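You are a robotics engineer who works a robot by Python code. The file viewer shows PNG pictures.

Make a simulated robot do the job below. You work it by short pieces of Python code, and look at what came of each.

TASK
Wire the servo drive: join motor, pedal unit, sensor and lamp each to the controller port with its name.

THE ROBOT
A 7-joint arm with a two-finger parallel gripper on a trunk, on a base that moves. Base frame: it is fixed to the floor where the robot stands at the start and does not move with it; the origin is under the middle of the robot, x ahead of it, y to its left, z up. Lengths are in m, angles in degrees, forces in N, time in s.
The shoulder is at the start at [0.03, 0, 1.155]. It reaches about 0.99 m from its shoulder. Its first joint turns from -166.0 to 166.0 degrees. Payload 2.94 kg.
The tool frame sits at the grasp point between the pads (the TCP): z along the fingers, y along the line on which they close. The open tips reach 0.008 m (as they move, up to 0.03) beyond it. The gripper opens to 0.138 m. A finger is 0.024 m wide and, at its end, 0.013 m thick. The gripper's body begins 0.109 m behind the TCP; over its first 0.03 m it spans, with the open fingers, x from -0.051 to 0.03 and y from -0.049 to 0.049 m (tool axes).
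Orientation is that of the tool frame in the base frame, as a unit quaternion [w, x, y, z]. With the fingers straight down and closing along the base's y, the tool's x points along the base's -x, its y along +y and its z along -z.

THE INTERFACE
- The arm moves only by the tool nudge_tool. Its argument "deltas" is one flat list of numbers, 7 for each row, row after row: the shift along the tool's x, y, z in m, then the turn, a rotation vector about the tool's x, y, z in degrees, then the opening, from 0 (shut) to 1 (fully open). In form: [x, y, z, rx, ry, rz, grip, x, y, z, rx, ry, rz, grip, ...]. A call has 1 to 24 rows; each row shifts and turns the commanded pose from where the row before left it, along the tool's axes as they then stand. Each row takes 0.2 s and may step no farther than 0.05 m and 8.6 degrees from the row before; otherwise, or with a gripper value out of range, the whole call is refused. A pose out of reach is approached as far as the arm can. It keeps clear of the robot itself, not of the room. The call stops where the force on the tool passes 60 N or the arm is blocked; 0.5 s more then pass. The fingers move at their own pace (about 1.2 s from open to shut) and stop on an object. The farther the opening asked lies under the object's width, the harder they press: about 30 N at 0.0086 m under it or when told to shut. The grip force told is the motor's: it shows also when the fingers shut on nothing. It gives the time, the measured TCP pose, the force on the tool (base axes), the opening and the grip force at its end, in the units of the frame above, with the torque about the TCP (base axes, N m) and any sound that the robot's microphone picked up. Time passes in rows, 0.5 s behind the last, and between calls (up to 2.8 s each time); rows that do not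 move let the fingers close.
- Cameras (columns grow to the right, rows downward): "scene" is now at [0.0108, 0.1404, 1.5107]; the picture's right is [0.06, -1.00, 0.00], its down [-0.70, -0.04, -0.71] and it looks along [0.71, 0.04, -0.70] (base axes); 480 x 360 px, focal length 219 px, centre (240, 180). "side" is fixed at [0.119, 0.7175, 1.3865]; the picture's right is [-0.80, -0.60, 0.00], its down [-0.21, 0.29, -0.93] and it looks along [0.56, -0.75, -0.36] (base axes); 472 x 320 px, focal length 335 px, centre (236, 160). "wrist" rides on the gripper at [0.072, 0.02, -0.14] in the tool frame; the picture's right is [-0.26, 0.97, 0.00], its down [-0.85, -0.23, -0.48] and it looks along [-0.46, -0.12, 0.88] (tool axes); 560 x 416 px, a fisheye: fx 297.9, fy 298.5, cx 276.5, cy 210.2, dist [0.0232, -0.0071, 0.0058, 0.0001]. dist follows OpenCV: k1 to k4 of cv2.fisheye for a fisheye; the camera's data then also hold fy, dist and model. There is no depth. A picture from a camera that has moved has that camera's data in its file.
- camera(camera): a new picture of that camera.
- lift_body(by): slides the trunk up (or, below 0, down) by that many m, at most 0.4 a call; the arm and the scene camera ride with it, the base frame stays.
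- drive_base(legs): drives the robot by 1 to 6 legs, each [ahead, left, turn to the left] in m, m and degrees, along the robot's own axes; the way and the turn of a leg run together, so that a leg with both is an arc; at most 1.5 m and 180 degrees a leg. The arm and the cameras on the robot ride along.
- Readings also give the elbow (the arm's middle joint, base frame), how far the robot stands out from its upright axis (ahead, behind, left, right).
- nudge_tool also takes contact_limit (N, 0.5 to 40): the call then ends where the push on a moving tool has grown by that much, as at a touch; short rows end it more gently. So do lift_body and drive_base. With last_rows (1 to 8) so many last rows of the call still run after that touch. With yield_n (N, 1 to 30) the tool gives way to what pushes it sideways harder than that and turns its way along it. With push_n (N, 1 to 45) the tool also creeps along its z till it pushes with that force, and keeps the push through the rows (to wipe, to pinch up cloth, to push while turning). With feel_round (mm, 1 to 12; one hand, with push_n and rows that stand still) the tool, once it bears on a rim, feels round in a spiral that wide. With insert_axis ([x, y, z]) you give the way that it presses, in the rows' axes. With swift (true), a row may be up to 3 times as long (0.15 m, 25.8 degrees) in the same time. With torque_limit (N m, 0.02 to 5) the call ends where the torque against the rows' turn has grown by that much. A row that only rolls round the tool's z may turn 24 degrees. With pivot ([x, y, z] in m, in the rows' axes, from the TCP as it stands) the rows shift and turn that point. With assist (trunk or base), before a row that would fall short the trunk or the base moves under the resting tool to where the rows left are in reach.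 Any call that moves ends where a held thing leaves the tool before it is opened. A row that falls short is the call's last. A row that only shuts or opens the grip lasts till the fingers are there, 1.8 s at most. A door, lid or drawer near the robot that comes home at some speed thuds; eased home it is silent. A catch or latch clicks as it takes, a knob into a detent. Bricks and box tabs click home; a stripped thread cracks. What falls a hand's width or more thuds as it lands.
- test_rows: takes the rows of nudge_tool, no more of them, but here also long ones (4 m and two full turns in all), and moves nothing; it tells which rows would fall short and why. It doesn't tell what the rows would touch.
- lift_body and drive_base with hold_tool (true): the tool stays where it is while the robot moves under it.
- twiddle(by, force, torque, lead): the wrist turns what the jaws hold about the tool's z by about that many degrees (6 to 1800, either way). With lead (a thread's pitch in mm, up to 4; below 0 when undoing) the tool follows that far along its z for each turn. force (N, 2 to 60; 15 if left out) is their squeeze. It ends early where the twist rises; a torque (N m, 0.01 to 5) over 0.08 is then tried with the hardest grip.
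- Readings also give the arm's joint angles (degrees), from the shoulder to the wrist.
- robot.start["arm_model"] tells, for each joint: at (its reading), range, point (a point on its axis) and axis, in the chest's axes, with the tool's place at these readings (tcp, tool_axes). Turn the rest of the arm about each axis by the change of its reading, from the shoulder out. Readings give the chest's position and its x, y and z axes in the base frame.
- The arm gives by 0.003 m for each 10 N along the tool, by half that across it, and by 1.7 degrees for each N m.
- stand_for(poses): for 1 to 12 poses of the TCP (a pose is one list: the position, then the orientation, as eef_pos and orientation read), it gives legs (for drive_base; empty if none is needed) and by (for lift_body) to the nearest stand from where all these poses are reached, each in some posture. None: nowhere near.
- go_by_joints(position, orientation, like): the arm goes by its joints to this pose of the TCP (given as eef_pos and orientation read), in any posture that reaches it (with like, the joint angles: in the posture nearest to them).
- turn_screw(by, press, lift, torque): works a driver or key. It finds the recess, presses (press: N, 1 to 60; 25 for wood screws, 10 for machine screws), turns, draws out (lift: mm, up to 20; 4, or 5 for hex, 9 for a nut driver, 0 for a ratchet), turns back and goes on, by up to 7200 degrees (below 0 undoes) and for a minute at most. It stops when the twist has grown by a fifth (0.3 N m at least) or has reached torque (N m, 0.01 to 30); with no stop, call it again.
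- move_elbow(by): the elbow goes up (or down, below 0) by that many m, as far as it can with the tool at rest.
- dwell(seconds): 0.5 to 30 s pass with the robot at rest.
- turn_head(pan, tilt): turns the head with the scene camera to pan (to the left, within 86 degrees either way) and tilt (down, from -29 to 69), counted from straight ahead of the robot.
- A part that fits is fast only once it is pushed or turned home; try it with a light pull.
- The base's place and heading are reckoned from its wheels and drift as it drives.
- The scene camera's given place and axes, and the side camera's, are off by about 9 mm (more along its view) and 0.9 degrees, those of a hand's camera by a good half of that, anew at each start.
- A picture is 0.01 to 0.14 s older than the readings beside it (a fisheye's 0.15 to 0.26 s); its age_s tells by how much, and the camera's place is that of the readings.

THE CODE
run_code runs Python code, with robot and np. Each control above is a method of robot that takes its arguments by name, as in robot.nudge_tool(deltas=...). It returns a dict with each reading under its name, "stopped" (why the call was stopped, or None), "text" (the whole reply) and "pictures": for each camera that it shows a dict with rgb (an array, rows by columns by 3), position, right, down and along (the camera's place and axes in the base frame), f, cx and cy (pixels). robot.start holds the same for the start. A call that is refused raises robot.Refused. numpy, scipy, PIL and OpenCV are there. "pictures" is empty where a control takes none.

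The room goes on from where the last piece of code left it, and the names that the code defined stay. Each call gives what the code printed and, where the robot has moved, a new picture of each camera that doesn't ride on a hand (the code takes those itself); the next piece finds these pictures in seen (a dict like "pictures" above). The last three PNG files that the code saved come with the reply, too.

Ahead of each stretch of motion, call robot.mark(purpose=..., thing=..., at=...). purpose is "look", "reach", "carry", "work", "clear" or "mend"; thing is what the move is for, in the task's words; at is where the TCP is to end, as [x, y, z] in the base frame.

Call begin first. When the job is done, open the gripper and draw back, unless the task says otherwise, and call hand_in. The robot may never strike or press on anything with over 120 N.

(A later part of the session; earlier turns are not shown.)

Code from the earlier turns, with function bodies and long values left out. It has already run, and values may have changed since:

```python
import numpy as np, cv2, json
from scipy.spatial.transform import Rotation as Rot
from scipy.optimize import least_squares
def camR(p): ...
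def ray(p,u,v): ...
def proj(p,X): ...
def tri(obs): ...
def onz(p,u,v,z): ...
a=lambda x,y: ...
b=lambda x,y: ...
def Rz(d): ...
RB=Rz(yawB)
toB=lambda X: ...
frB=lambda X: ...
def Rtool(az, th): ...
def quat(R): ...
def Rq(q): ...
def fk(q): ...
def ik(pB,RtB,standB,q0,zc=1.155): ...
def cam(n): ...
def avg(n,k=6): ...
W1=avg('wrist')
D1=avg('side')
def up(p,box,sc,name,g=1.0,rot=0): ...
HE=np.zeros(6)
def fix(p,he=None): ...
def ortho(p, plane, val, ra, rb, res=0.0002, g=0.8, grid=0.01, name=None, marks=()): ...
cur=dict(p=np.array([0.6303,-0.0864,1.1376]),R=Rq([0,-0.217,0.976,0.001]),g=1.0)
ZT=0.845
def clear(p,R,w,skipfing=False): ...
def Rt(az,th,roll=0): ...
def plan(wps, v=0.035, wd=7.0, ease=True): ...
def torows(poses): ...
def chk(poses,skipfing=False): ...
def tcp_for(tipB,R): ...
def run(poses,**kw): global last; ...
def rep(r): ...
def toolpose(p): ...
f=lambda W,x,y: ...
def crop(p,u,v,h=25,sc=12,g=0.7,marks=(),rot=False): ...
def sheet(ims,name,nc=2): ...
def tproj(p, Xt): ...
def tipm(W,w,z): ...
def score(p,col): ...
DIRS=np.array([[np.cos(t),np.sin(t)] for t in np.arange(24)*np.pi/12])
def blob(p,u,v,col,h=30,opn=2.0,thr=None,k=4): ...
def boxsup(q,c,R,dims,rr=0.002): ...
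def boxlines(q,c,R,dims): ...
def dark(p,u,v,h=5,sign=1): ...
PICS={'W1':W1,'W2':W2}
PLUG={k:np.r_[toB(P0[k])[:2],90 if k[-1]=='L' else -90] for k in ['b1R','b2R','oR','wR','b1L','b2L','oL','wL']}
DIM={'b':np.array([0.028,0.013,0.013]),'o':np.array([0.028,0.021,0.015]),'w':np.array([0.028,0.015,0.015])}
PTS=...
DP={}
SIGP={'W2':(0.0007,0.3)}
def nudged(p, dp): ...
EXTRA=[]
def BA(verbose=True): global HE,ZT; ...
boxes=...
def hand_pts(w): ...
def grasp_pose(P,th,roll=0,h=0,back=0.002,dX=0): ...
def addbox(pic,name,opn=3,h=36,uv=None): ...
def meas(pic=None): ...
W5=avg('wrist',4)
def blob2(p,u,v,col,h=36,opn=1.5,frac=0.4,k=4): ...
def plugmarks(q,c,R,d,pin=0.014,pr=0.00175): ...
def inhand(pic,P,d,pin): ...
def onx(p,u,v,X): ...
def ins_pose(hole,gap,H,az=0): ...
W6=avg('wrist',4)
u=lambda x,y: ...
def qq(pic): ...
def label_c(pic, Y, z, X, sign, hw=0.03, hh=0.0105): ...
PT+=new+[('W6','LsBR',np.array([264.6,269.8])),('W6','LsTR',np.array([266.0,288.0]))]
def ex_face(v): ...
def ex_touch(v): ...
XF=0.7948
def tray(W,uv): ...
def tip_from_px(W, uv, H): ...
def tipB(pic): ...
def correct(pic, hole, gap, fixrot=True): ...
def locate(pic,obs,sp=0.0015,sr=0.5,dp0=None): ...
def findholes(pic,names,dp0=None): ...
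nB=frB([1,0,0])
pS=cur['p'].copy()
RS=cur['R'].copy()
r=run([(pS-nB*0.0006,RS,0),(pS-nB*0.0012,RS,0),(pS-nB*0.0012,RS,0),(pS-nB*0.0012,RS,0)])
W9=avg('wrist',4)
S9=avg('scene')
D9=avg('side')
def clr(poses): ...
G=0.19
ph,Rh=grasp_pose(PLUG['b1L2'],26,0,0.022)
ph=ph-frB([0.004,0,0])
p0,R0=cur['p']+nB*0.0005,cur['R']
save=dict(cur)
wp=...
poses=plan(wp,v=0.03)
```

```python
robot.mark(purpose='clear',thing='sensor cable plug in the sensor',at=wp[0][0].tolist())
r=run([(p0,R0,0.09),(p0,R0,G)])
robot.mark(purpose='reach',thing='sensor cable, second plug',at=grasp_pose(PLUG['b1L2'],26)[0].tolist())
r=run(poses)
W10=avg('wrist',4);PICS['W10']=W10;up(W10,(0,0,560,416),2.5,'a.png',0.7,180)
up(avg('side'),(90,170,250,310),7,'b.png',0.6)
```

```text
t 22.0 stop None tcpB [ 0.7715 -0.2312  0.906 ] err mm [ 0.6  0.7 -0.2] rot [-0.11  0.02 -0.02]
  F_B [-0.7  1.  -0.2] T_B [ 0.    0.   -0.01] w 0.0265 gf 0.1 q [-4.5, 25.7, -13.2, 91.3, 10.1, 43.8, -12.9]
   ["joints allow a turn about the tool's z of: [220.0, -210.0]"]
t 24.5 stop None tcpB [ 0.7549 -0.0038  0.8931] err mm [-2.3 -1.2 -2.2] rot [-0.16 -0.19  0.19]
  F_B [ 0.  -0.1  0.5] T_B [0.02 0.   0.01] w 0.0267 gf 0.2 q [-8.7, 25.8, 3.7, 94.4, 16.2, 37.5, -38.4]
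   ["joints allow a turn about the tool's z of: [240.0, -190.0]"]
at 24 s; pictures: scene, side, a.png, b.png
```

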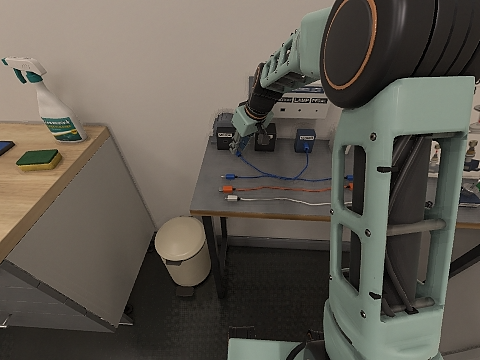

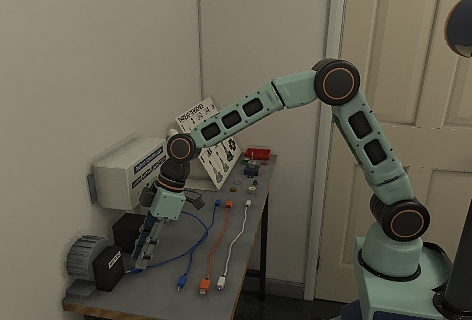

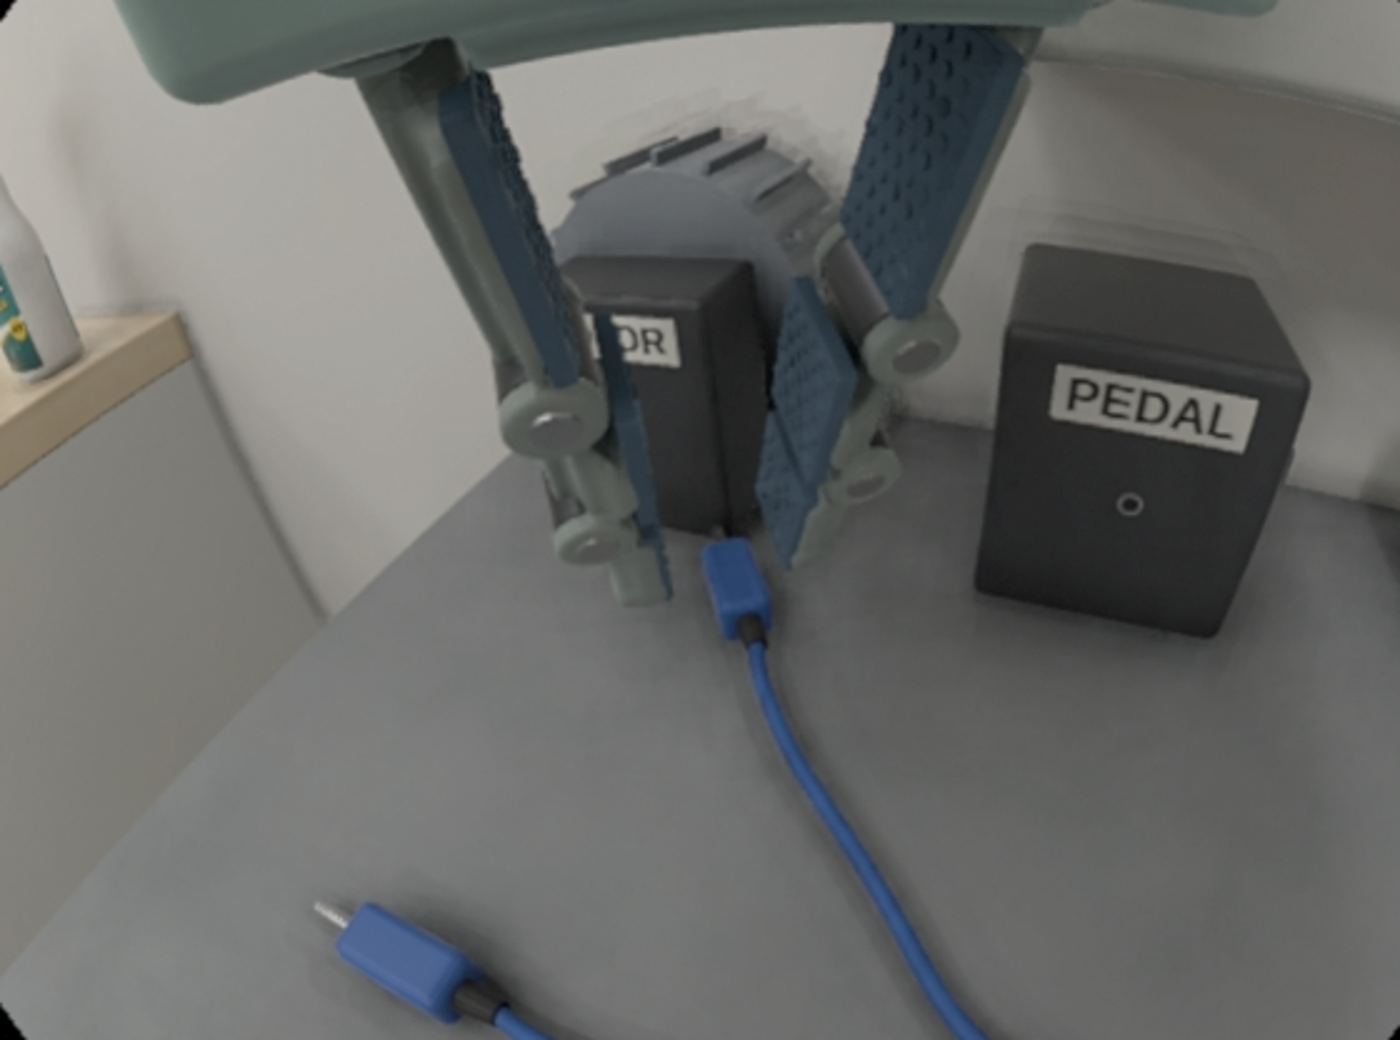

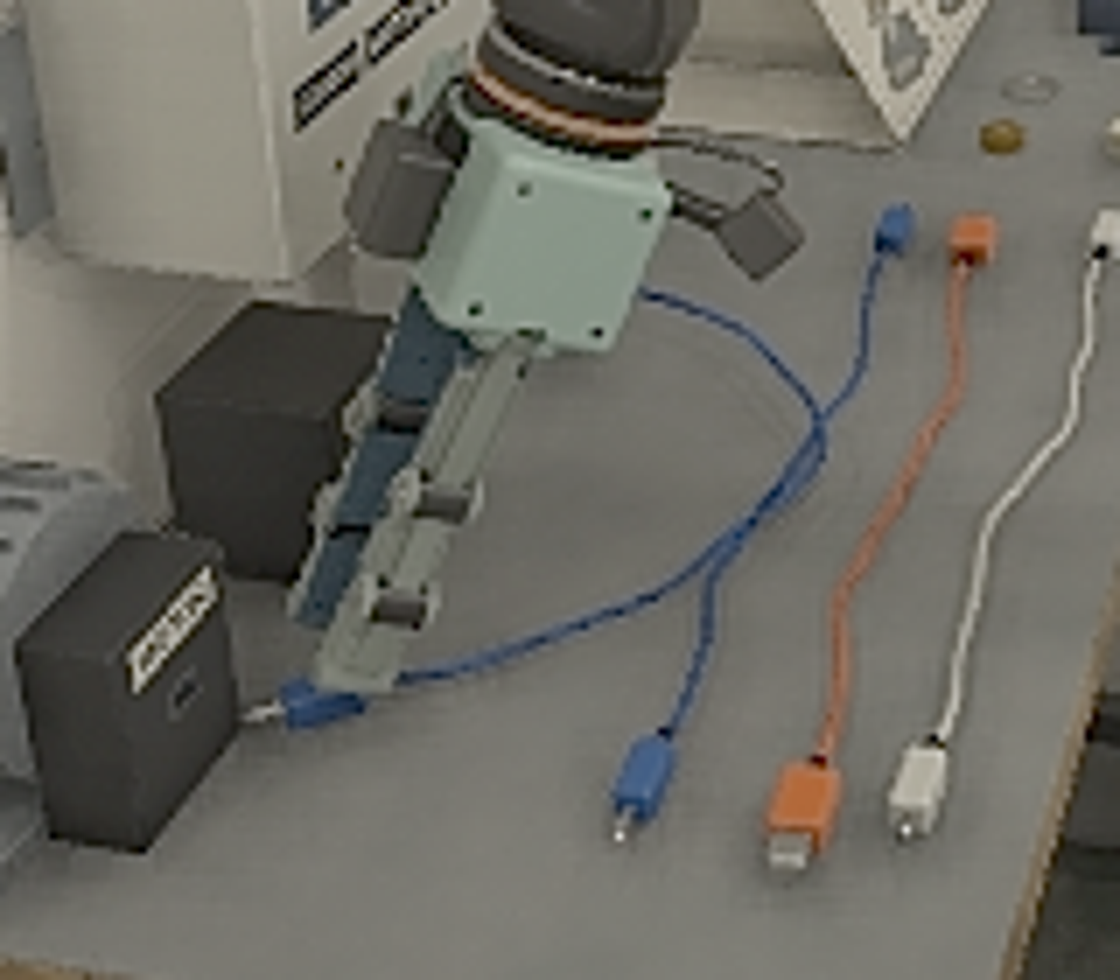

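```python
SIGP['W10']=(0.001,0.35);SIGP['W7']=(0.001,0.35);SIGP['W6']=(0.001,0.4)
for k in ('W8','W9'):SIGP[k]=(0.002,0.6)
PT+=[('W10',n,uv) for n,uv in findholes('W10',['pedal'])]
for k in ('W7','W9'):PT+=[(k,n,uv) for n,uv in findholes(k,['lamp','pedal'],DP[k])]
PT+=[('W7','sensor',np.array([282.0,232.1]))]
locate('W10',[PT[-6][1:]])
PT+=[('W10','Lpedal',label_c('W10',PTS['Lpedal'][1],PTS['Lpedal'][2],XF,1))]
ims=[addbox('W10','b1L2',2,uv=u(736,580)),addbox('W10','b2L',4,uv=u(400,957),h=40)]
BA()
def showplug(pic,name,h=35,sc=9,pin=0.014,g=0.7):
    P=PLUG[name];d=DIM[name[0]];c=frB([P[0],P[1],ZT+d[2]/2]);q=qq(pic);return crop(PICS[pic],*proj(q,c),h,sc,g=g,marks=plugmarks(q,c,RB@Rz(P[2]),d,pin))
sheet(ims+[showplug('W10','b1L2'),showplug('W10','b2L',45,7)],'a.png')
```

```text
W10 dp [ 0.2  1.4 -0. ] [ 0.04 -0.    0.14] res [0. 0.]
W10 label [-0.1129 -0.0668  0.8993  0.9126] size 0.0461 0.0133
he [ 0.0034  0.0022  0.0039  0.0107  0.0004 -0.0043] +- [0.0006 0.0006 0.001  0.0033 0.0032 0.0024]
zt [0.8409] +- [0.0012]
PwR [  0.5665  -0.376  -92.7337] +- [0.0007 0.0007 2.0296]
Pb1R [  0.7457  -0.3898 -92.2456] +- [0.0005 0.0007 0.911 ]
Pb2R [  0.6683  -0.3612 -86.3002] +- [0.0006 0.0006 1.0011]
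PoL [ 0.5951  0.0235 97.9383] +- [0.0012 0.0015 4.1418]
Pb1L2 [ 0.7723  0.005  36.4174] +- [0.0013 0.001  1.5866]
Pb1L [ 0.7701 -0.0066 85.7407] +- [0.0014 0.0013 5.0739]
Pb2L [ 0.65    0.0212 93.5867] +- [0.001  0.0011 1.2603]
PoR [  0.6297  -0.3578 -83.8926] +- [0.0006 0.0006 0.9495]
PwL [ 0.5602  0.0068 88.9013] +- [0.0012 0.0015 3.5491]
Db [0.0252 0.0129 0.0128] +- [0.0004 0.0002 0.0004]
Do [0.0265 0.0178 0.0129] +- [0.0004 0.0004 0.0004]
Dw [0.026  0.0117 0.0129] +- [0.0006 0.0006 0.0006]
XLlamp [ 0.7949 -0.3608  0.9058] +- [0.0007 0.0008 0.0011]
Xc4 [ 0.7952 -0.2391  1.0049] +- [0.0154 0.0039 0.0123]
XLsTR [ 0.795  -0.2544  0.9128] +- [0.0009 0.0007 0.0011]
XLsens [ 0.795  -0.2313  0.9058] +- [0.0008 0.0007 0.0011]
Xknob [ 0.5708 -0.4763  0.8558] +- [0.0008 0.0009 0.0013]
XLsBR [ 0.7948 -0.2542  0.8987] +- [0.0009 0.0007 0.0012]
Xc3 [ 0.7951 -0.1872  1.0052] +- [0.015  0.006  0.0119]
Xbrass [ 0.6406 -0.4763  0.8465] +- [0.0008 0.0009 0.0014]
XLpedal [ 0.7951 -0.0908  0.9057] +- [0.0013 0.0008 0.0011]
Xpedal [ 0.7951 -0.0909  0.8798] +- [0.0012 0.0008 0.0012]
Xlamp [ 0.7949 -0.3606  0.8798] +- [0.0006 0.0008 0.0011]
Xsensor [ 0.795  -0.2313  0.8798] +- [0.0008 0.0006 0.0012]
F0.138 [0.0072] +- [0.001]
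F0.0347 [0.0289] +- [0.0014]
F0.0249 [0.0291] +- [0.0013]
he deg [ 0.6149  0.0207 -0.2486]
{'W1': ([0.2, 0.4, -0.4], [0.0, -0.02, -0.05]), 'W2': ([-2.8, -1.1, 3.7], [-0.43, 0.95, 0.65]), 'W3': ([0.2, 0.9, -0.2], [0.05, -0.03, 0.17]), 'W4': ([0.2, -0.6, -0.1], [0.05, -0.12, -0.17]), 'W5': ([0.5, -0.0, 0.3], [-0.02, 0.05, 0.19]), 'W6': ([-0.4, -2.0, 0.4], [0.09, -0.01, -1.02]), 'W7': ([-0.9, -0.2, -0.2], [-0.08, 0.03, -0.09]), 'W8': ([0.0, 0.0, -0.0], [-0.0, 0.0, 0.0]), 'W9': ([0.2, 0.3, -0.0], [0.0, -0.01, 0.05]), 'W10': ([0.0, 0.4, 0.2], [-0.01, 0.04, -0.08])}
[('W3b1R', 1.3), ('W3f', 1.4), ('dW6', 1.3)]
at 24 s; pictures: a.png
```

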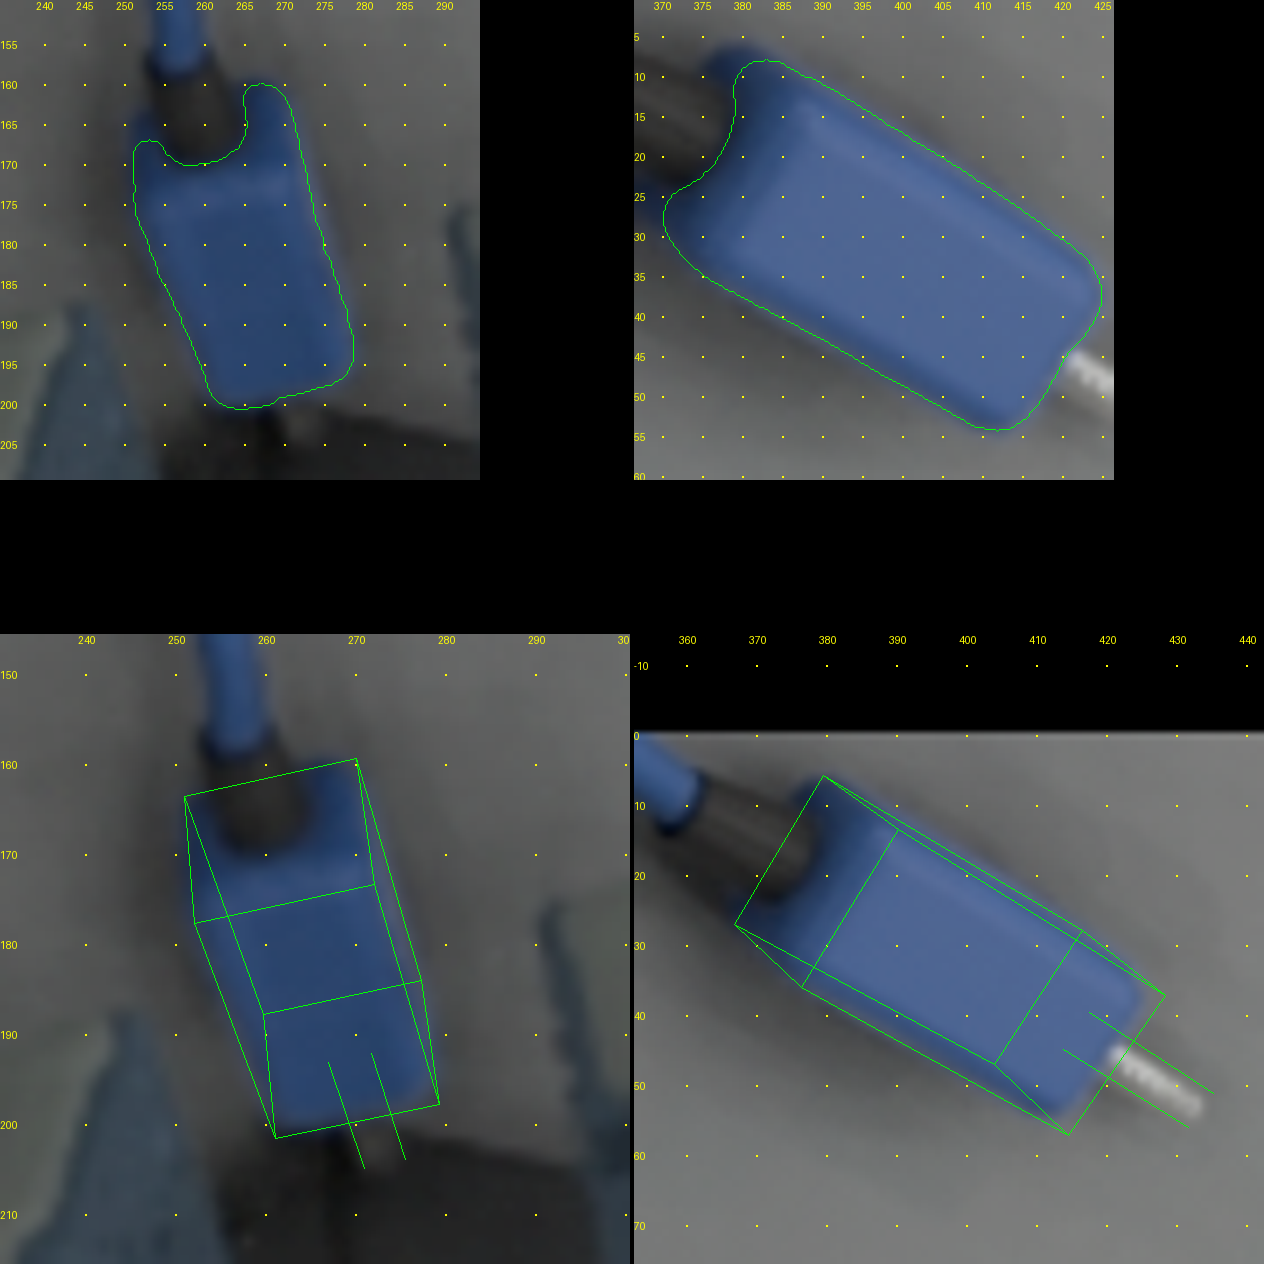

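```python
TIP=0.029
def descend(pic,name,th,roll=0,back=0.002,h=0.0003,g=None):
    g=cur['g'] if g is None else g
    pm,Rm=meas(pic);P=PLUG[name]
    pd,Rd=grasp_pose(P,th,roll,h,back);pa,_=grasp_pose(P,th,roll,0.012,back);pb,_=grasp_pose(P,th,roll,0.004,back)
    off=cur['p']-pm;Rn=Rd@Rm.T@cur['R'];print('off',np.round(toB(off)*1e3,1),'move',np.round(toB(pd-pm)*1e3,1))
    poses=plan([(pa+off,Rn,g),(pb+off,Rn,g)],v=0.005,ease=False)+[(pb+off+(pd-pb)*k/2,Rn,g) for k in(1,2)]
    return run(poses,contact_limit=3)
def fitplug(pic,name,opn=1.5,uv=None,h=36):
    d=DIM[name[0]];P=PLUG[name];q=qq(pic)
    if uv is None:uv=proj(q,frB([P[0],P[1],ZT+d[2]*(0.8 if name[0]!='w' else 1)]))
    c=blob(PICS[pic],uv[0],uv[1],name[0],h=h,opn=opn);sup=(c@DIRS.T).max(0)
    def f(x):
        dd=d.copy();cc=np.array([x[0],x[1],ZT+d[2]/2])
        if name[0]=='w':cc[2]+=d[2]/2-0.002;dd[2]=0.004
        return boxsup(q,frB(cc),RB@Rz(x[2]),dd)-sup
    r=least_squares(f,P,x_scale=[.001,.001,1],loss='soft_l1');print(name,r.x,'rms',np.sqrt(np.mean(r.fun**2)).round(2));return r.x
def rel(pic,P):
    pm,Rm=meas(pic);t=toB(pm+Rm@[0,0,TIP]);n=np.array([np.cos(np.radians(P[2])),np.sin(np.radians(P[2]))]);e=t[:2]-P[:2]
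    y=toB(Rm[:,1]);print('tips vs plug mm: along %.1f left %.1f  low corner over table %.1f  yaw %.1f'%(e@n*1e3,(e@[-n[1],n[0]])*1e3,((pm+Rm@[0.012,0,TIP])[2]-ZT)*1e3,np.degrees(np.arctan2(-y[0],y[1]))-P[2]))
r=descend('W10','b1L2',26)
W11=avg('wrist',4);PICS['W11']=W11
locate('W11',findholes('W11',['pedal']),sp=0.001,sr=0.3)
PLUG['b1L3']=fitplug('W11','b1L2');rel('W11',PLUG['b1L3'])
sheet([showplug('W11','b1L3',55,8)],'a.png',1)
```

```text
off [2.1 0.5 0.7] move [  5.4  -0.6 -21.1]
t 26.2 stop None tcpB [ 0.7614 -0.0018  0.8705] err mm [-1.2  1.4 -3.7] rot [-0.08 -0.11  0.2 ]
  F_B [-0.7 -0.2 -0.1] T_B [-0.   -0.01  0.01] w 0.0267 gf 0.3 q [-9.4, 27.8, 3.2, 95.1, 16.5, 34.2, -36.3]
   ["joints allow a turn about the tool's z of: [240.0, -190.0]"]
W11 dp [ 0.   1.1 -0.4] [0.04 0.02 0.06] res [ 0.1 -0. ]
b1L2 [ 0.7722  0.0043 36.2742] rms 0.64
tips vs plug mm: along 0.5 left 1.6  low corner over table 0.7  yaw 0.3
at 26 s; pictures: scene, side, a.png
```

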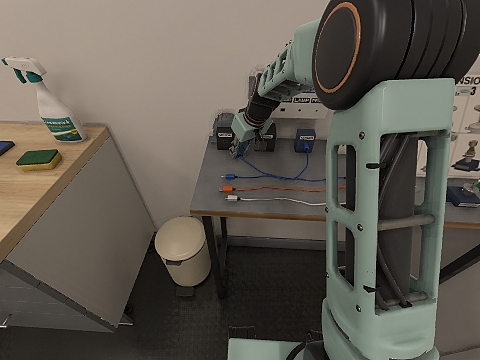

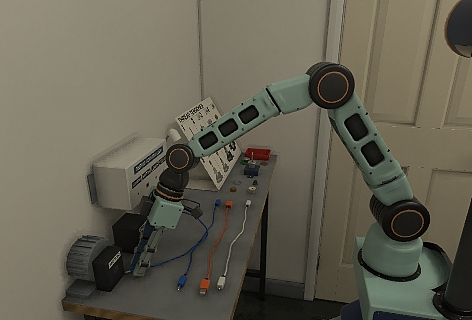

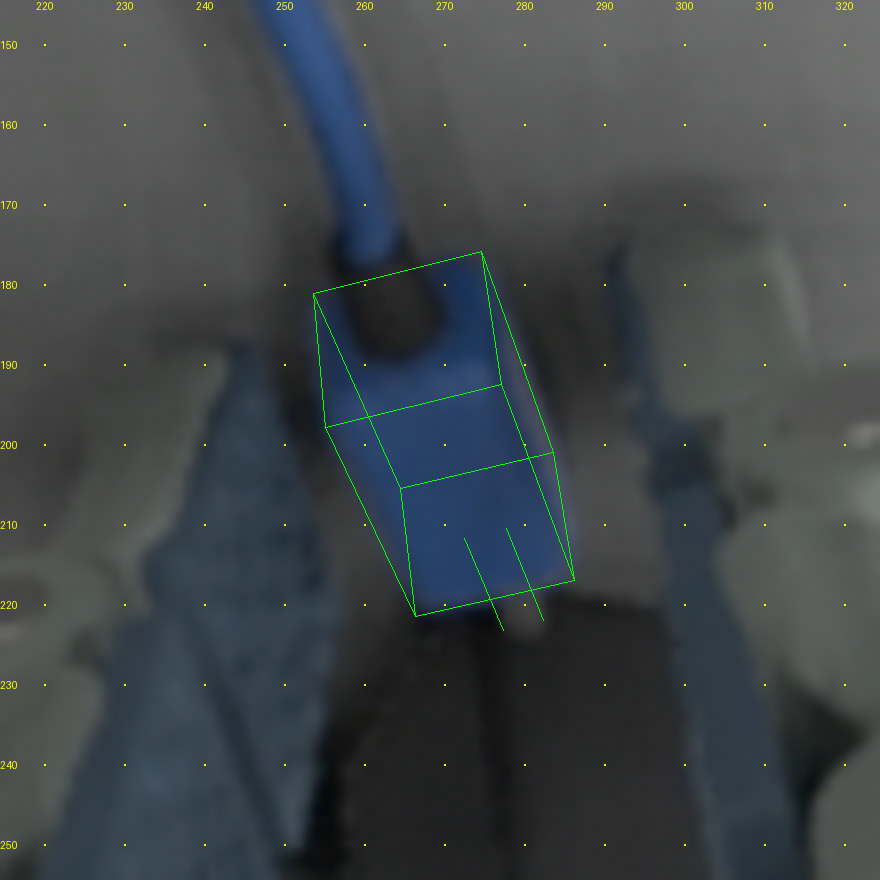

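```python
def close_on(P,da=0,dl=0,dz=0):
    n=np.array([np.cos(np.radians(P[2])),np.sin(np.radians(P[2])),0]);l=np.array([-n[1],n[0],0])
    p=cur['p']+frB(n*da+l*dl+[0,0,dz]);R=cur['R']
    return run([(p,R,cur['g']),(p,R,0.0)])
r=close_on(PLUG['b1L3'],-0.0025,-0.001,0.0003)
W12=avg('wrist',4);PICS['W12']=W12
locate('W12',findholes('W12',['pedal']),sp=0.001,sr=0.3);rel('W12',PLUG['b1L3'])
H=inhand('W12',PLUG['b1L3'],DIM['b'],0.014)
def handmarks(W,H):
    pt,R=toolpose(W);Rp=R@np.array([H['a'],[0,1,0],np.cross(H['a'],[0,1,0])]).T
    return plugmarks(fix(W),pt+R@H['c'],Rp,H['d'],H['pin'],H.get('pr',0.00175))
sheet([crop(W12,272,205,40,8,g=0.55,marks=handmarks(W12,H)),crop(W12,272,205,40,8,g=0.55)],'a.png')
# controller ports from the earlier pictures
sheet([crop(W6,540,350,25,10),crop(W9,503,376,25,10),crop(W1,460,294,25,10),crop(W1,513,295,25,10)],'b.png')
```

```text
t 27.1 stop None tcpB [ 0.7612 -0.0042  0.8717] err mm [-0.   1.4 -2.8] rot [-0.09 -0.23  0.28]
  F_B [-0.3  0.   0.6] T_B [-0.01 -0.05  0.01] w 0.0142 gf 29.5 q [-9.1, 27.6, 3.2, 95.4, 16.5, 34.2, -36.6]
   ["joints allow a turn about the tool's z of: [240.0, -190.0]"]
W12 dp [-0.   1.3 -0.5] [0.05 0.03 0.07] res [ 0.1 -0. ]
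tips vs plug mm: along -1.3 left 0.1  low corner over table 0.0  yaw 0.4
in hand [-0.0016 -0.0001  0.0286] [-0.8961 -0.0075  0.4438]
at 27 s; pictures: scene, side, a.png, b.png
```

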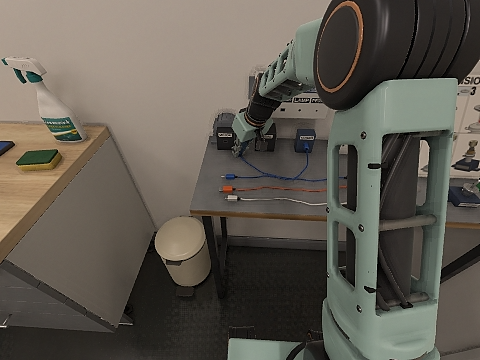

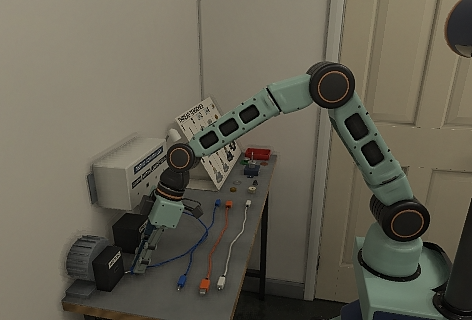

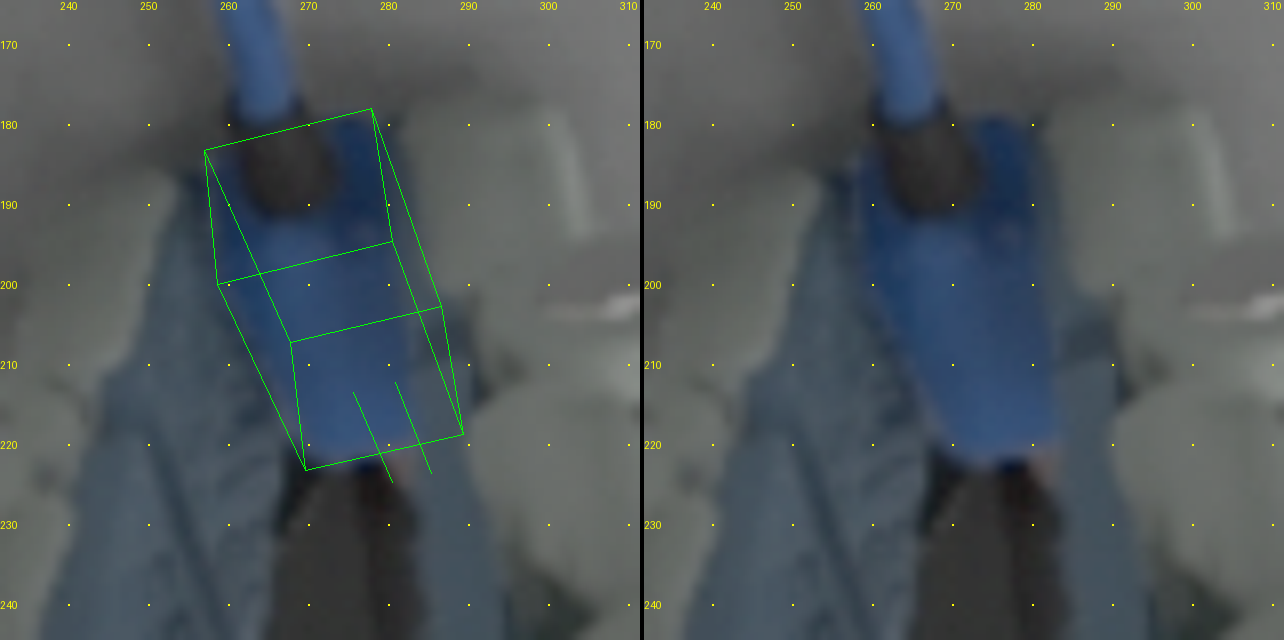

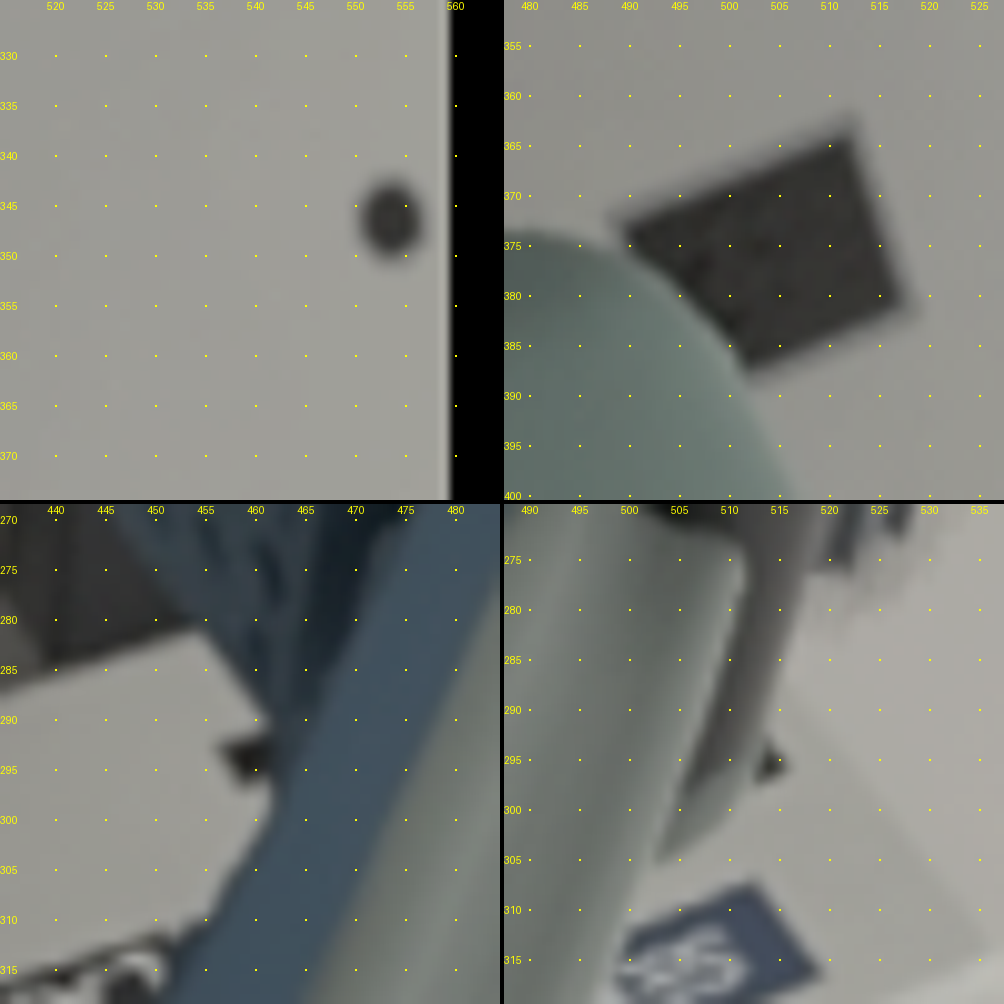

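```python
XF=0.795
PTS['c1']=onx(qq('W6'),553.5,346.4,XF);PT.append(('W6','c1',np.array([553.5,346.4])));print(PTS['c1'],PTS['c3'],PTS['c4'])
PTS['c2']=PTS['c1']+[0,-0.052,0]
pI,RI=ins_pose(PTS['c1']+[0,0.007,0],0.02,H);pI=pI+[0,0,0.002]
p0,R0=cur['p'],cur['R']
wp=[(p0+frB([-0.012,-0.009,0.016]),R0,0),(frB([0.725,-0.045,0.965]),Rt(18,26),0),(pI,RI,0)]
poses=plan(wp,v=0.028);clr(poses)
robot.mark(purpose='carry',thing='sensor cable plug to the SENSOR port',at=ins_pose(PTS['c1'],0,H)[0].tolist())
r=run(poses)
W13=avg('wrist',4);PICS['W13']=W13
sheet([crop(W13,275,225,50,8,g=0.7,marks=[tproj(W13,H['tip']),(proj(fix(W13),frB(PTS['c1'])),(255,0,0))])],'a.png',1);up(W13,(0,0,560,416),2.5,'b.png',0.7,180)
```

```text
[ 0.795  -0.0833  1.0048] [ 0.7951 -0.1872  1.0052] [ 0.7952 -0.2391  1.0049]
[('ctrl', 0.0289), ('pedal', 0.0289), ('pedal', 0.0341), ('ctrl', 0.0471), ('ctrl', 0.0413), ('ctrl', 0.0377), ('ctrl', 0.0353)]
t 29.0 stop None tcpB [ 0.7339 -0.0777  1.0304] err mm [-0.3 -1.4 -1.3] rot [0.08 0.16 0.15]
  F_B [ 0.3  0.5 -1.2] T_B [ 0.04 -0.03 -0.02] w 0.0142 gf 29.5 q [-22.4, 12.5, -11.6, 90.5, -3.4, 51.6, 13.1]
   ["joints allow a turn about the tool's z of: [200.0, -190.0]"]
at 29 s; pictures: scene, side, a.png, b.png
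```

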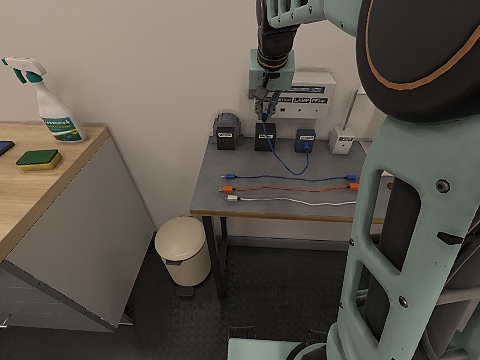

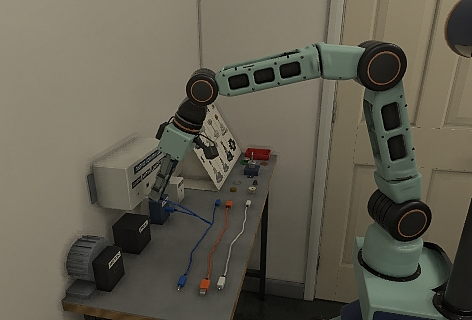

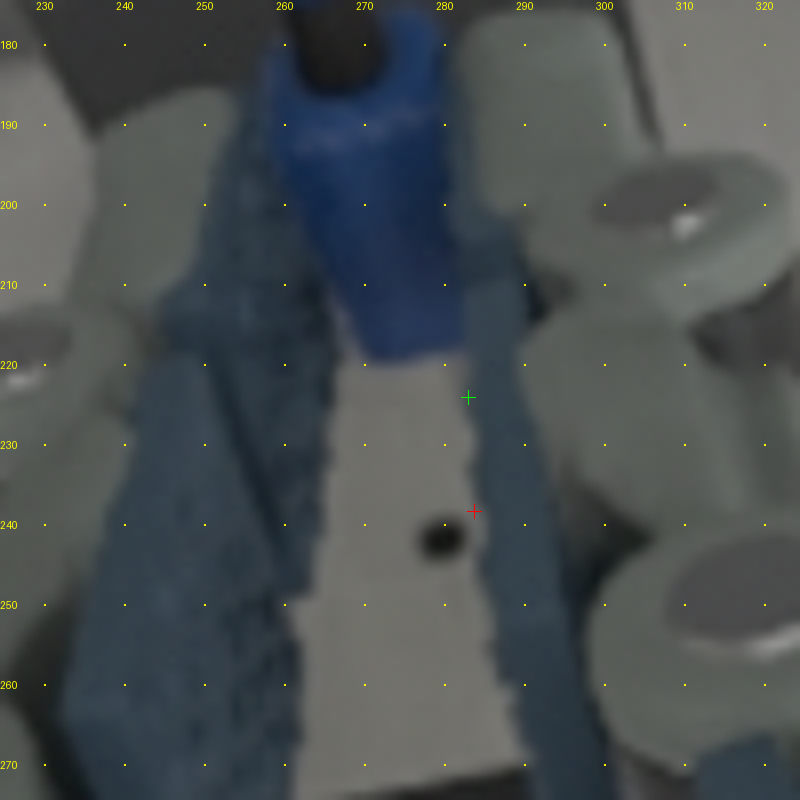

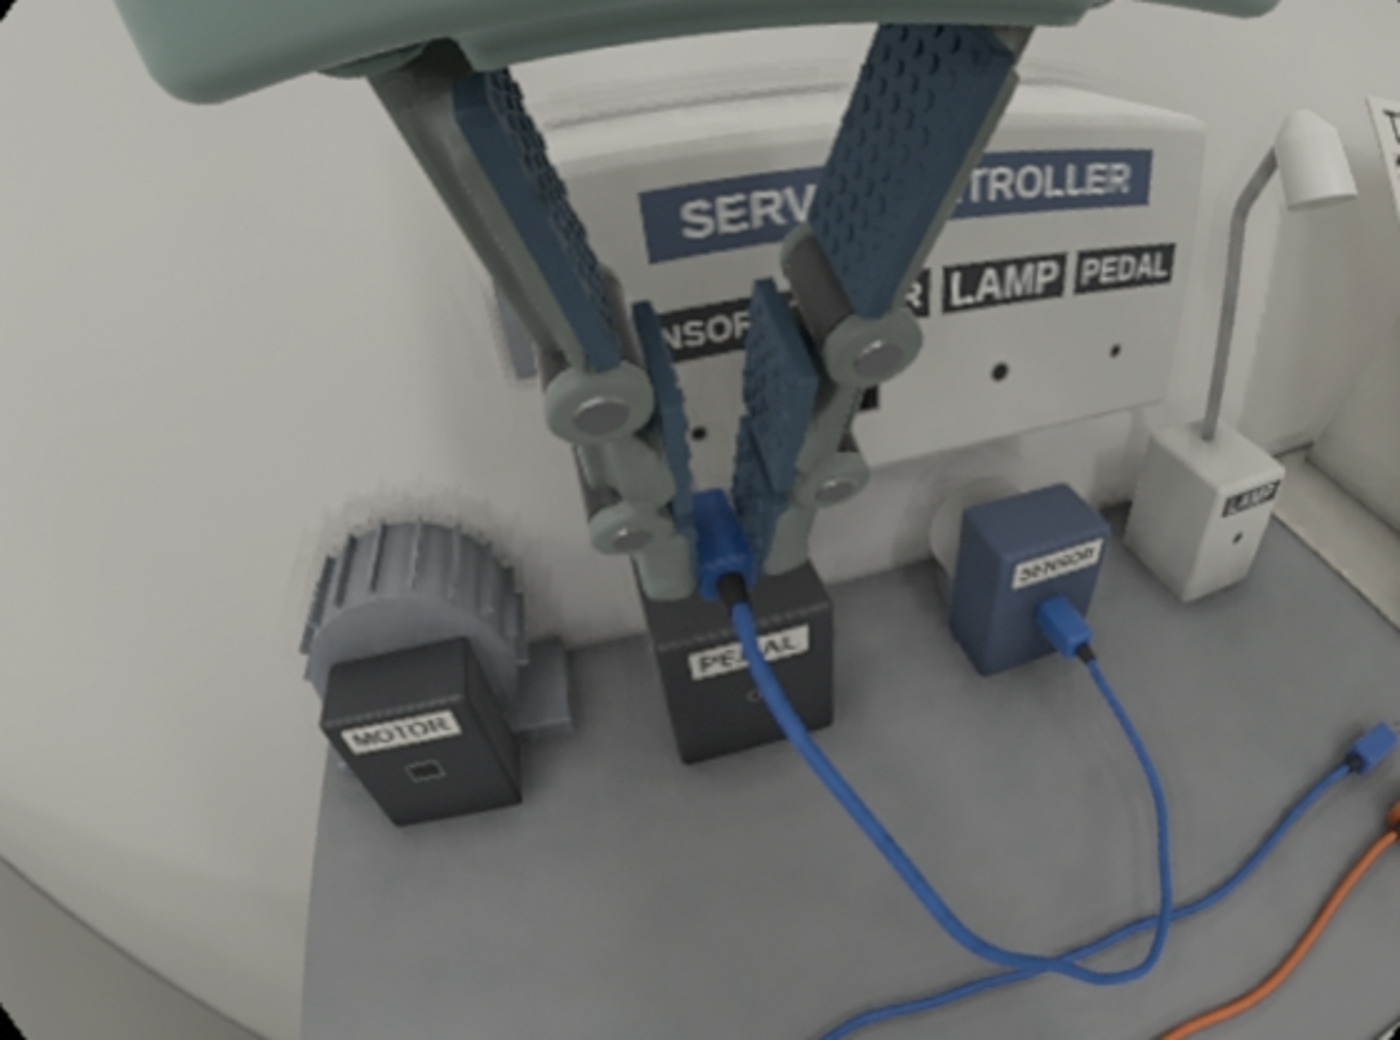

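```python
SIGP['W13']=(0.001,0.4)
PT+=[('W13','c1',dark(W13,279.5,242,5)),('W13','c3',dark(W13,*u(1000,371),6)),('W13','c4',dark(W13,*u(1115,351),5)),('W13','lamp',dark(W13,*u(1237,538),5)),('W13','motor',np.array(u(425,770)))]
PTS['motor']=np.array([XF,0.05,0.88])
def ex_ctrl(v):
    a_,b_,c_=v['Xc1'],v['Xc3'],v['Xc4']
    return np.r_[(b_-(a_+(c_-a_)*2/3))/0.0002,(a_[2]-c_[2])/0.0002,((a_[0]-c_[0])-(v['Xpedal'][0]-v['Xlamp'][0])*0.58)/0.0003,(v['Xmotor'][2]-v['Xlamp'][2])/0.0004]
EXTRA[:]=[ex_face,ex_touch,ex_ctrl]
BA(False);print(HE,ZT,DP['W13']);[print(k,PTS[k]) for k in('c1','c3','c4','lamp','sensor','pedal','motor')]
def profile(W,p0,p1,col='b',n=60):
    t=np.linspace(0,1,n);P=np.array(p0)[None]+t[:,None]*(np.array(p1)-p0);acc=0
    for du in(-2,-1,0,1,2):acc=acc+cv2.remap(W['rgb'].astype(np.float32),(P[:,0]+du).astype(np.float32)[None],(P[:,1]-du*0.25).astype(np.float32)[None],cv2.INTER_CUBIC)[0]
    return P,acc/5
sheet([crop(W,272,203,32,10,g=0.5) for W in (W12,W13,W5,W6)],'a.png')
D13=avg('side',8);up(D13,(135,170,185,220),18,'b.png',0.6)
```

```text
[ 0.0031  0.0023  0.0039  0.0118 -0.0004 -0.0041] 0.8409929850263175 [-0.0018  0.0014 -0.0008  0.0018  0.0055  0.001 ]
c1 [ 0.7953 -0.0848  1.005 ]
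c3 [ 0.795  -0.1877  1.005 ]
c4 [ 0.7948 -0.2392  1.005 ]
lamp [ 0.7948 -0.3609  0.8797]
sensor [ 0.7952 -0.2317  0.8798]
pedal [ 0.7959 -0.0914  0.8798]
motor [0.7963 0.0474 0.8797]
at 29 s; pictures: a.png, b.png
```

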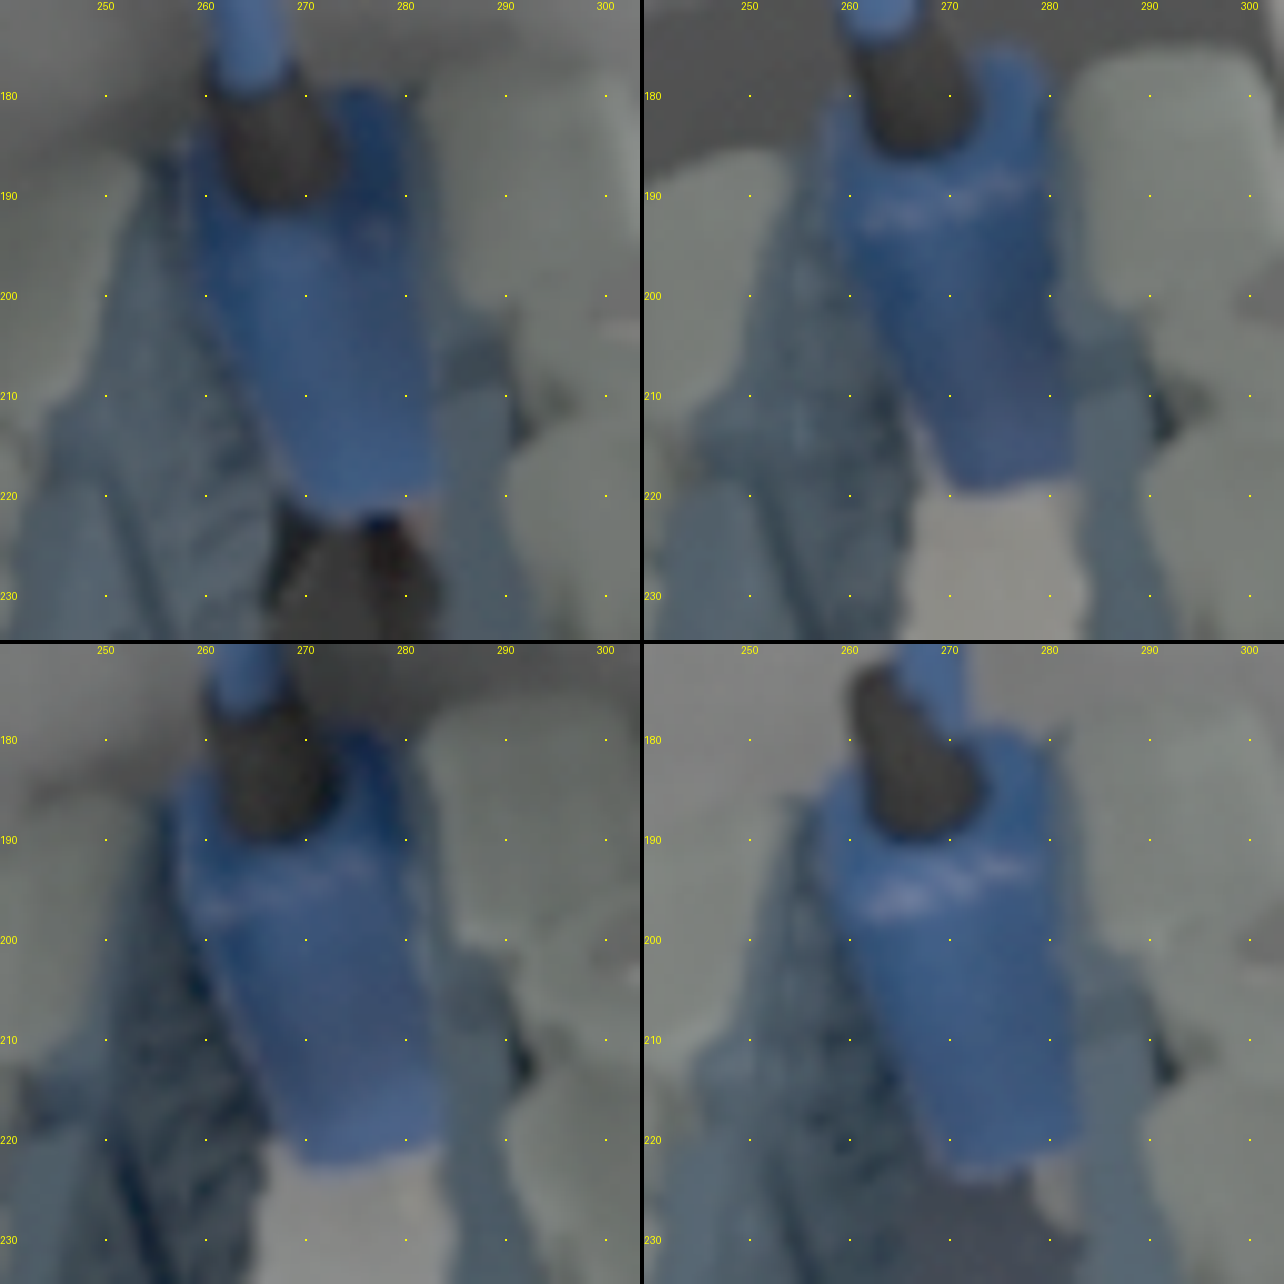

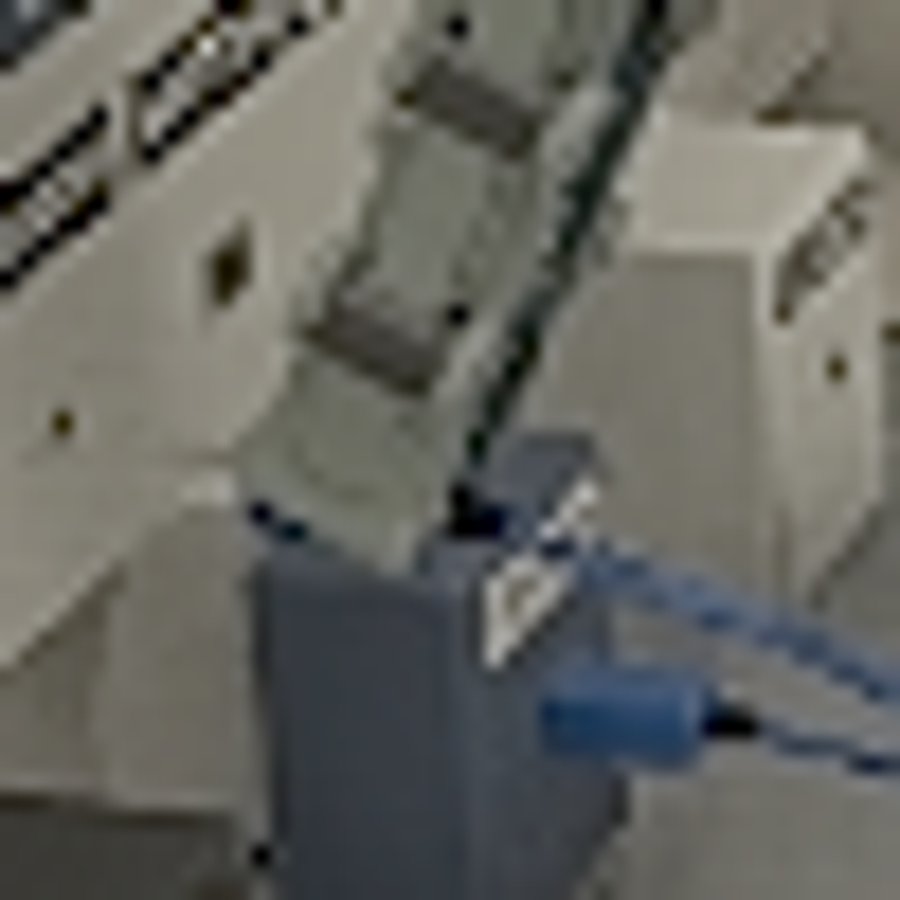

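```python
PTS['c2']=PTS['c1']+(PTS['c4']-PTS['c1'])/3
Dav=dict(D1);Dav['rgb']=D1['rgb']
so=[]
for n,(x,y) in {'c1':(442,417),'c2':(488,374),'c3':(531,336),'c4':(567,301),'lamp':(657,403)}.items():
    so.append((PTS[n],dark(D1,50+x/5-.5,110+y/5-.5,3 if n!='c2' else 4)))
so.append((PTS['motor'],dark(D1,50+333/5-.5,110+797/5-.5,2)))
for n,(x,y) in {'b1R':(741,434),'b2R':(840,463),'oR':(895,470),'b2L':(660,853),'oL':(775,873),'b1L':(450,780)}.items():
    c=blob(D1,50+x/5-.5,110+y/5-.5,n[0],h=12,opn=1.5);so.append((np.r_[PLUG[n][:2],ZT+0.0065],(c.max(0)+c.min(0))/2))
def camfix(p,x):
    q=dict(p);q['position']=np.array(p['position'])+x[:3];q['right'],q['down'],q['along']=(camR(p)@Rot.from_rotvec(x[3:]).as_matrix()).T;return q
def f(x):
    q=camfix(D1,x);return np.r_[np.concatenate([(proj(q,frB(X))-uv)/(0.2 if i<5 else 0.4) for i,(X,uv) in enumerate(so)]),x[:3]/0.012,np.degrees(x[3:])/1.0]
rs=least_squares(f,np.zeros(6),x_scale=0.01);SX=rs.x;print(SX,np.round(rs.fun[:-6],1))
def ony(p,u_,v_,Y):
    o,d=ray(p,u_,v_);o=toB(o);d=toB(d);return o+d*(Y-o[1])/d[1]
qs=camfix(D13,SX)
H=inhand('W12',PLUG['b1L3'],DIM['b'],0.014)
def handB(pic,H,dc=(0,0)):
    pm,Rm=meas(pic);upv=np.cross(H['a'],[0,1,0]);Rp=Rm@np.array([H['a'],[0,1,0],upv]).T
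    return pm+Rm@(H['c']+H['a']*dc[0]+upv*dc[1]),Rp
def relief(q,c,R,d): return proj(q,np.array([c-R[:,0]*d[0]/2,c-R[:,0]*(d[0]/2+0.009)]))
ims=[]
for dc in ((0,0),(0,-0.0029),(-0.0038,0)):
    c,Rp=handB('W13',H,dc);cs=frB(PTS['sensor']-[0.013,0,0])
    ims.append(crop(D13,160,200,20,16,g=0.6,marks=plugmarks(qs,c,Rp,H['d'])+[(relief(qs,c,Rp,H['d']),(255,0,0))]+plugmarks(qs,cs,RB,H['d'],0)+[(relief(qs,cs,RB,H['d']),(255,0,0))]))
ims.append(crop(D13,160,200,20,16,g=0.6))
sheet(ims,'a.png')
```

```text
[-0.0017 -0.0061  0.0189 -0.0248  0.0018 -0.0096] [ 0.7  1.   0.  -0.4 -1.4 -1.5 -0.  -4.1  3.9  9.7  2.4 -1.6 -1.8 -4.9 -2.6 -4.3 -3.4 -3.  -0.3  0.9 -0.8  3.9 -0.3 -0.6]
in hand [-0.0022  0.0009  0.0293] [-0.8962 -0.0063  0.4437]
at 29 s; pictures: a.png
```

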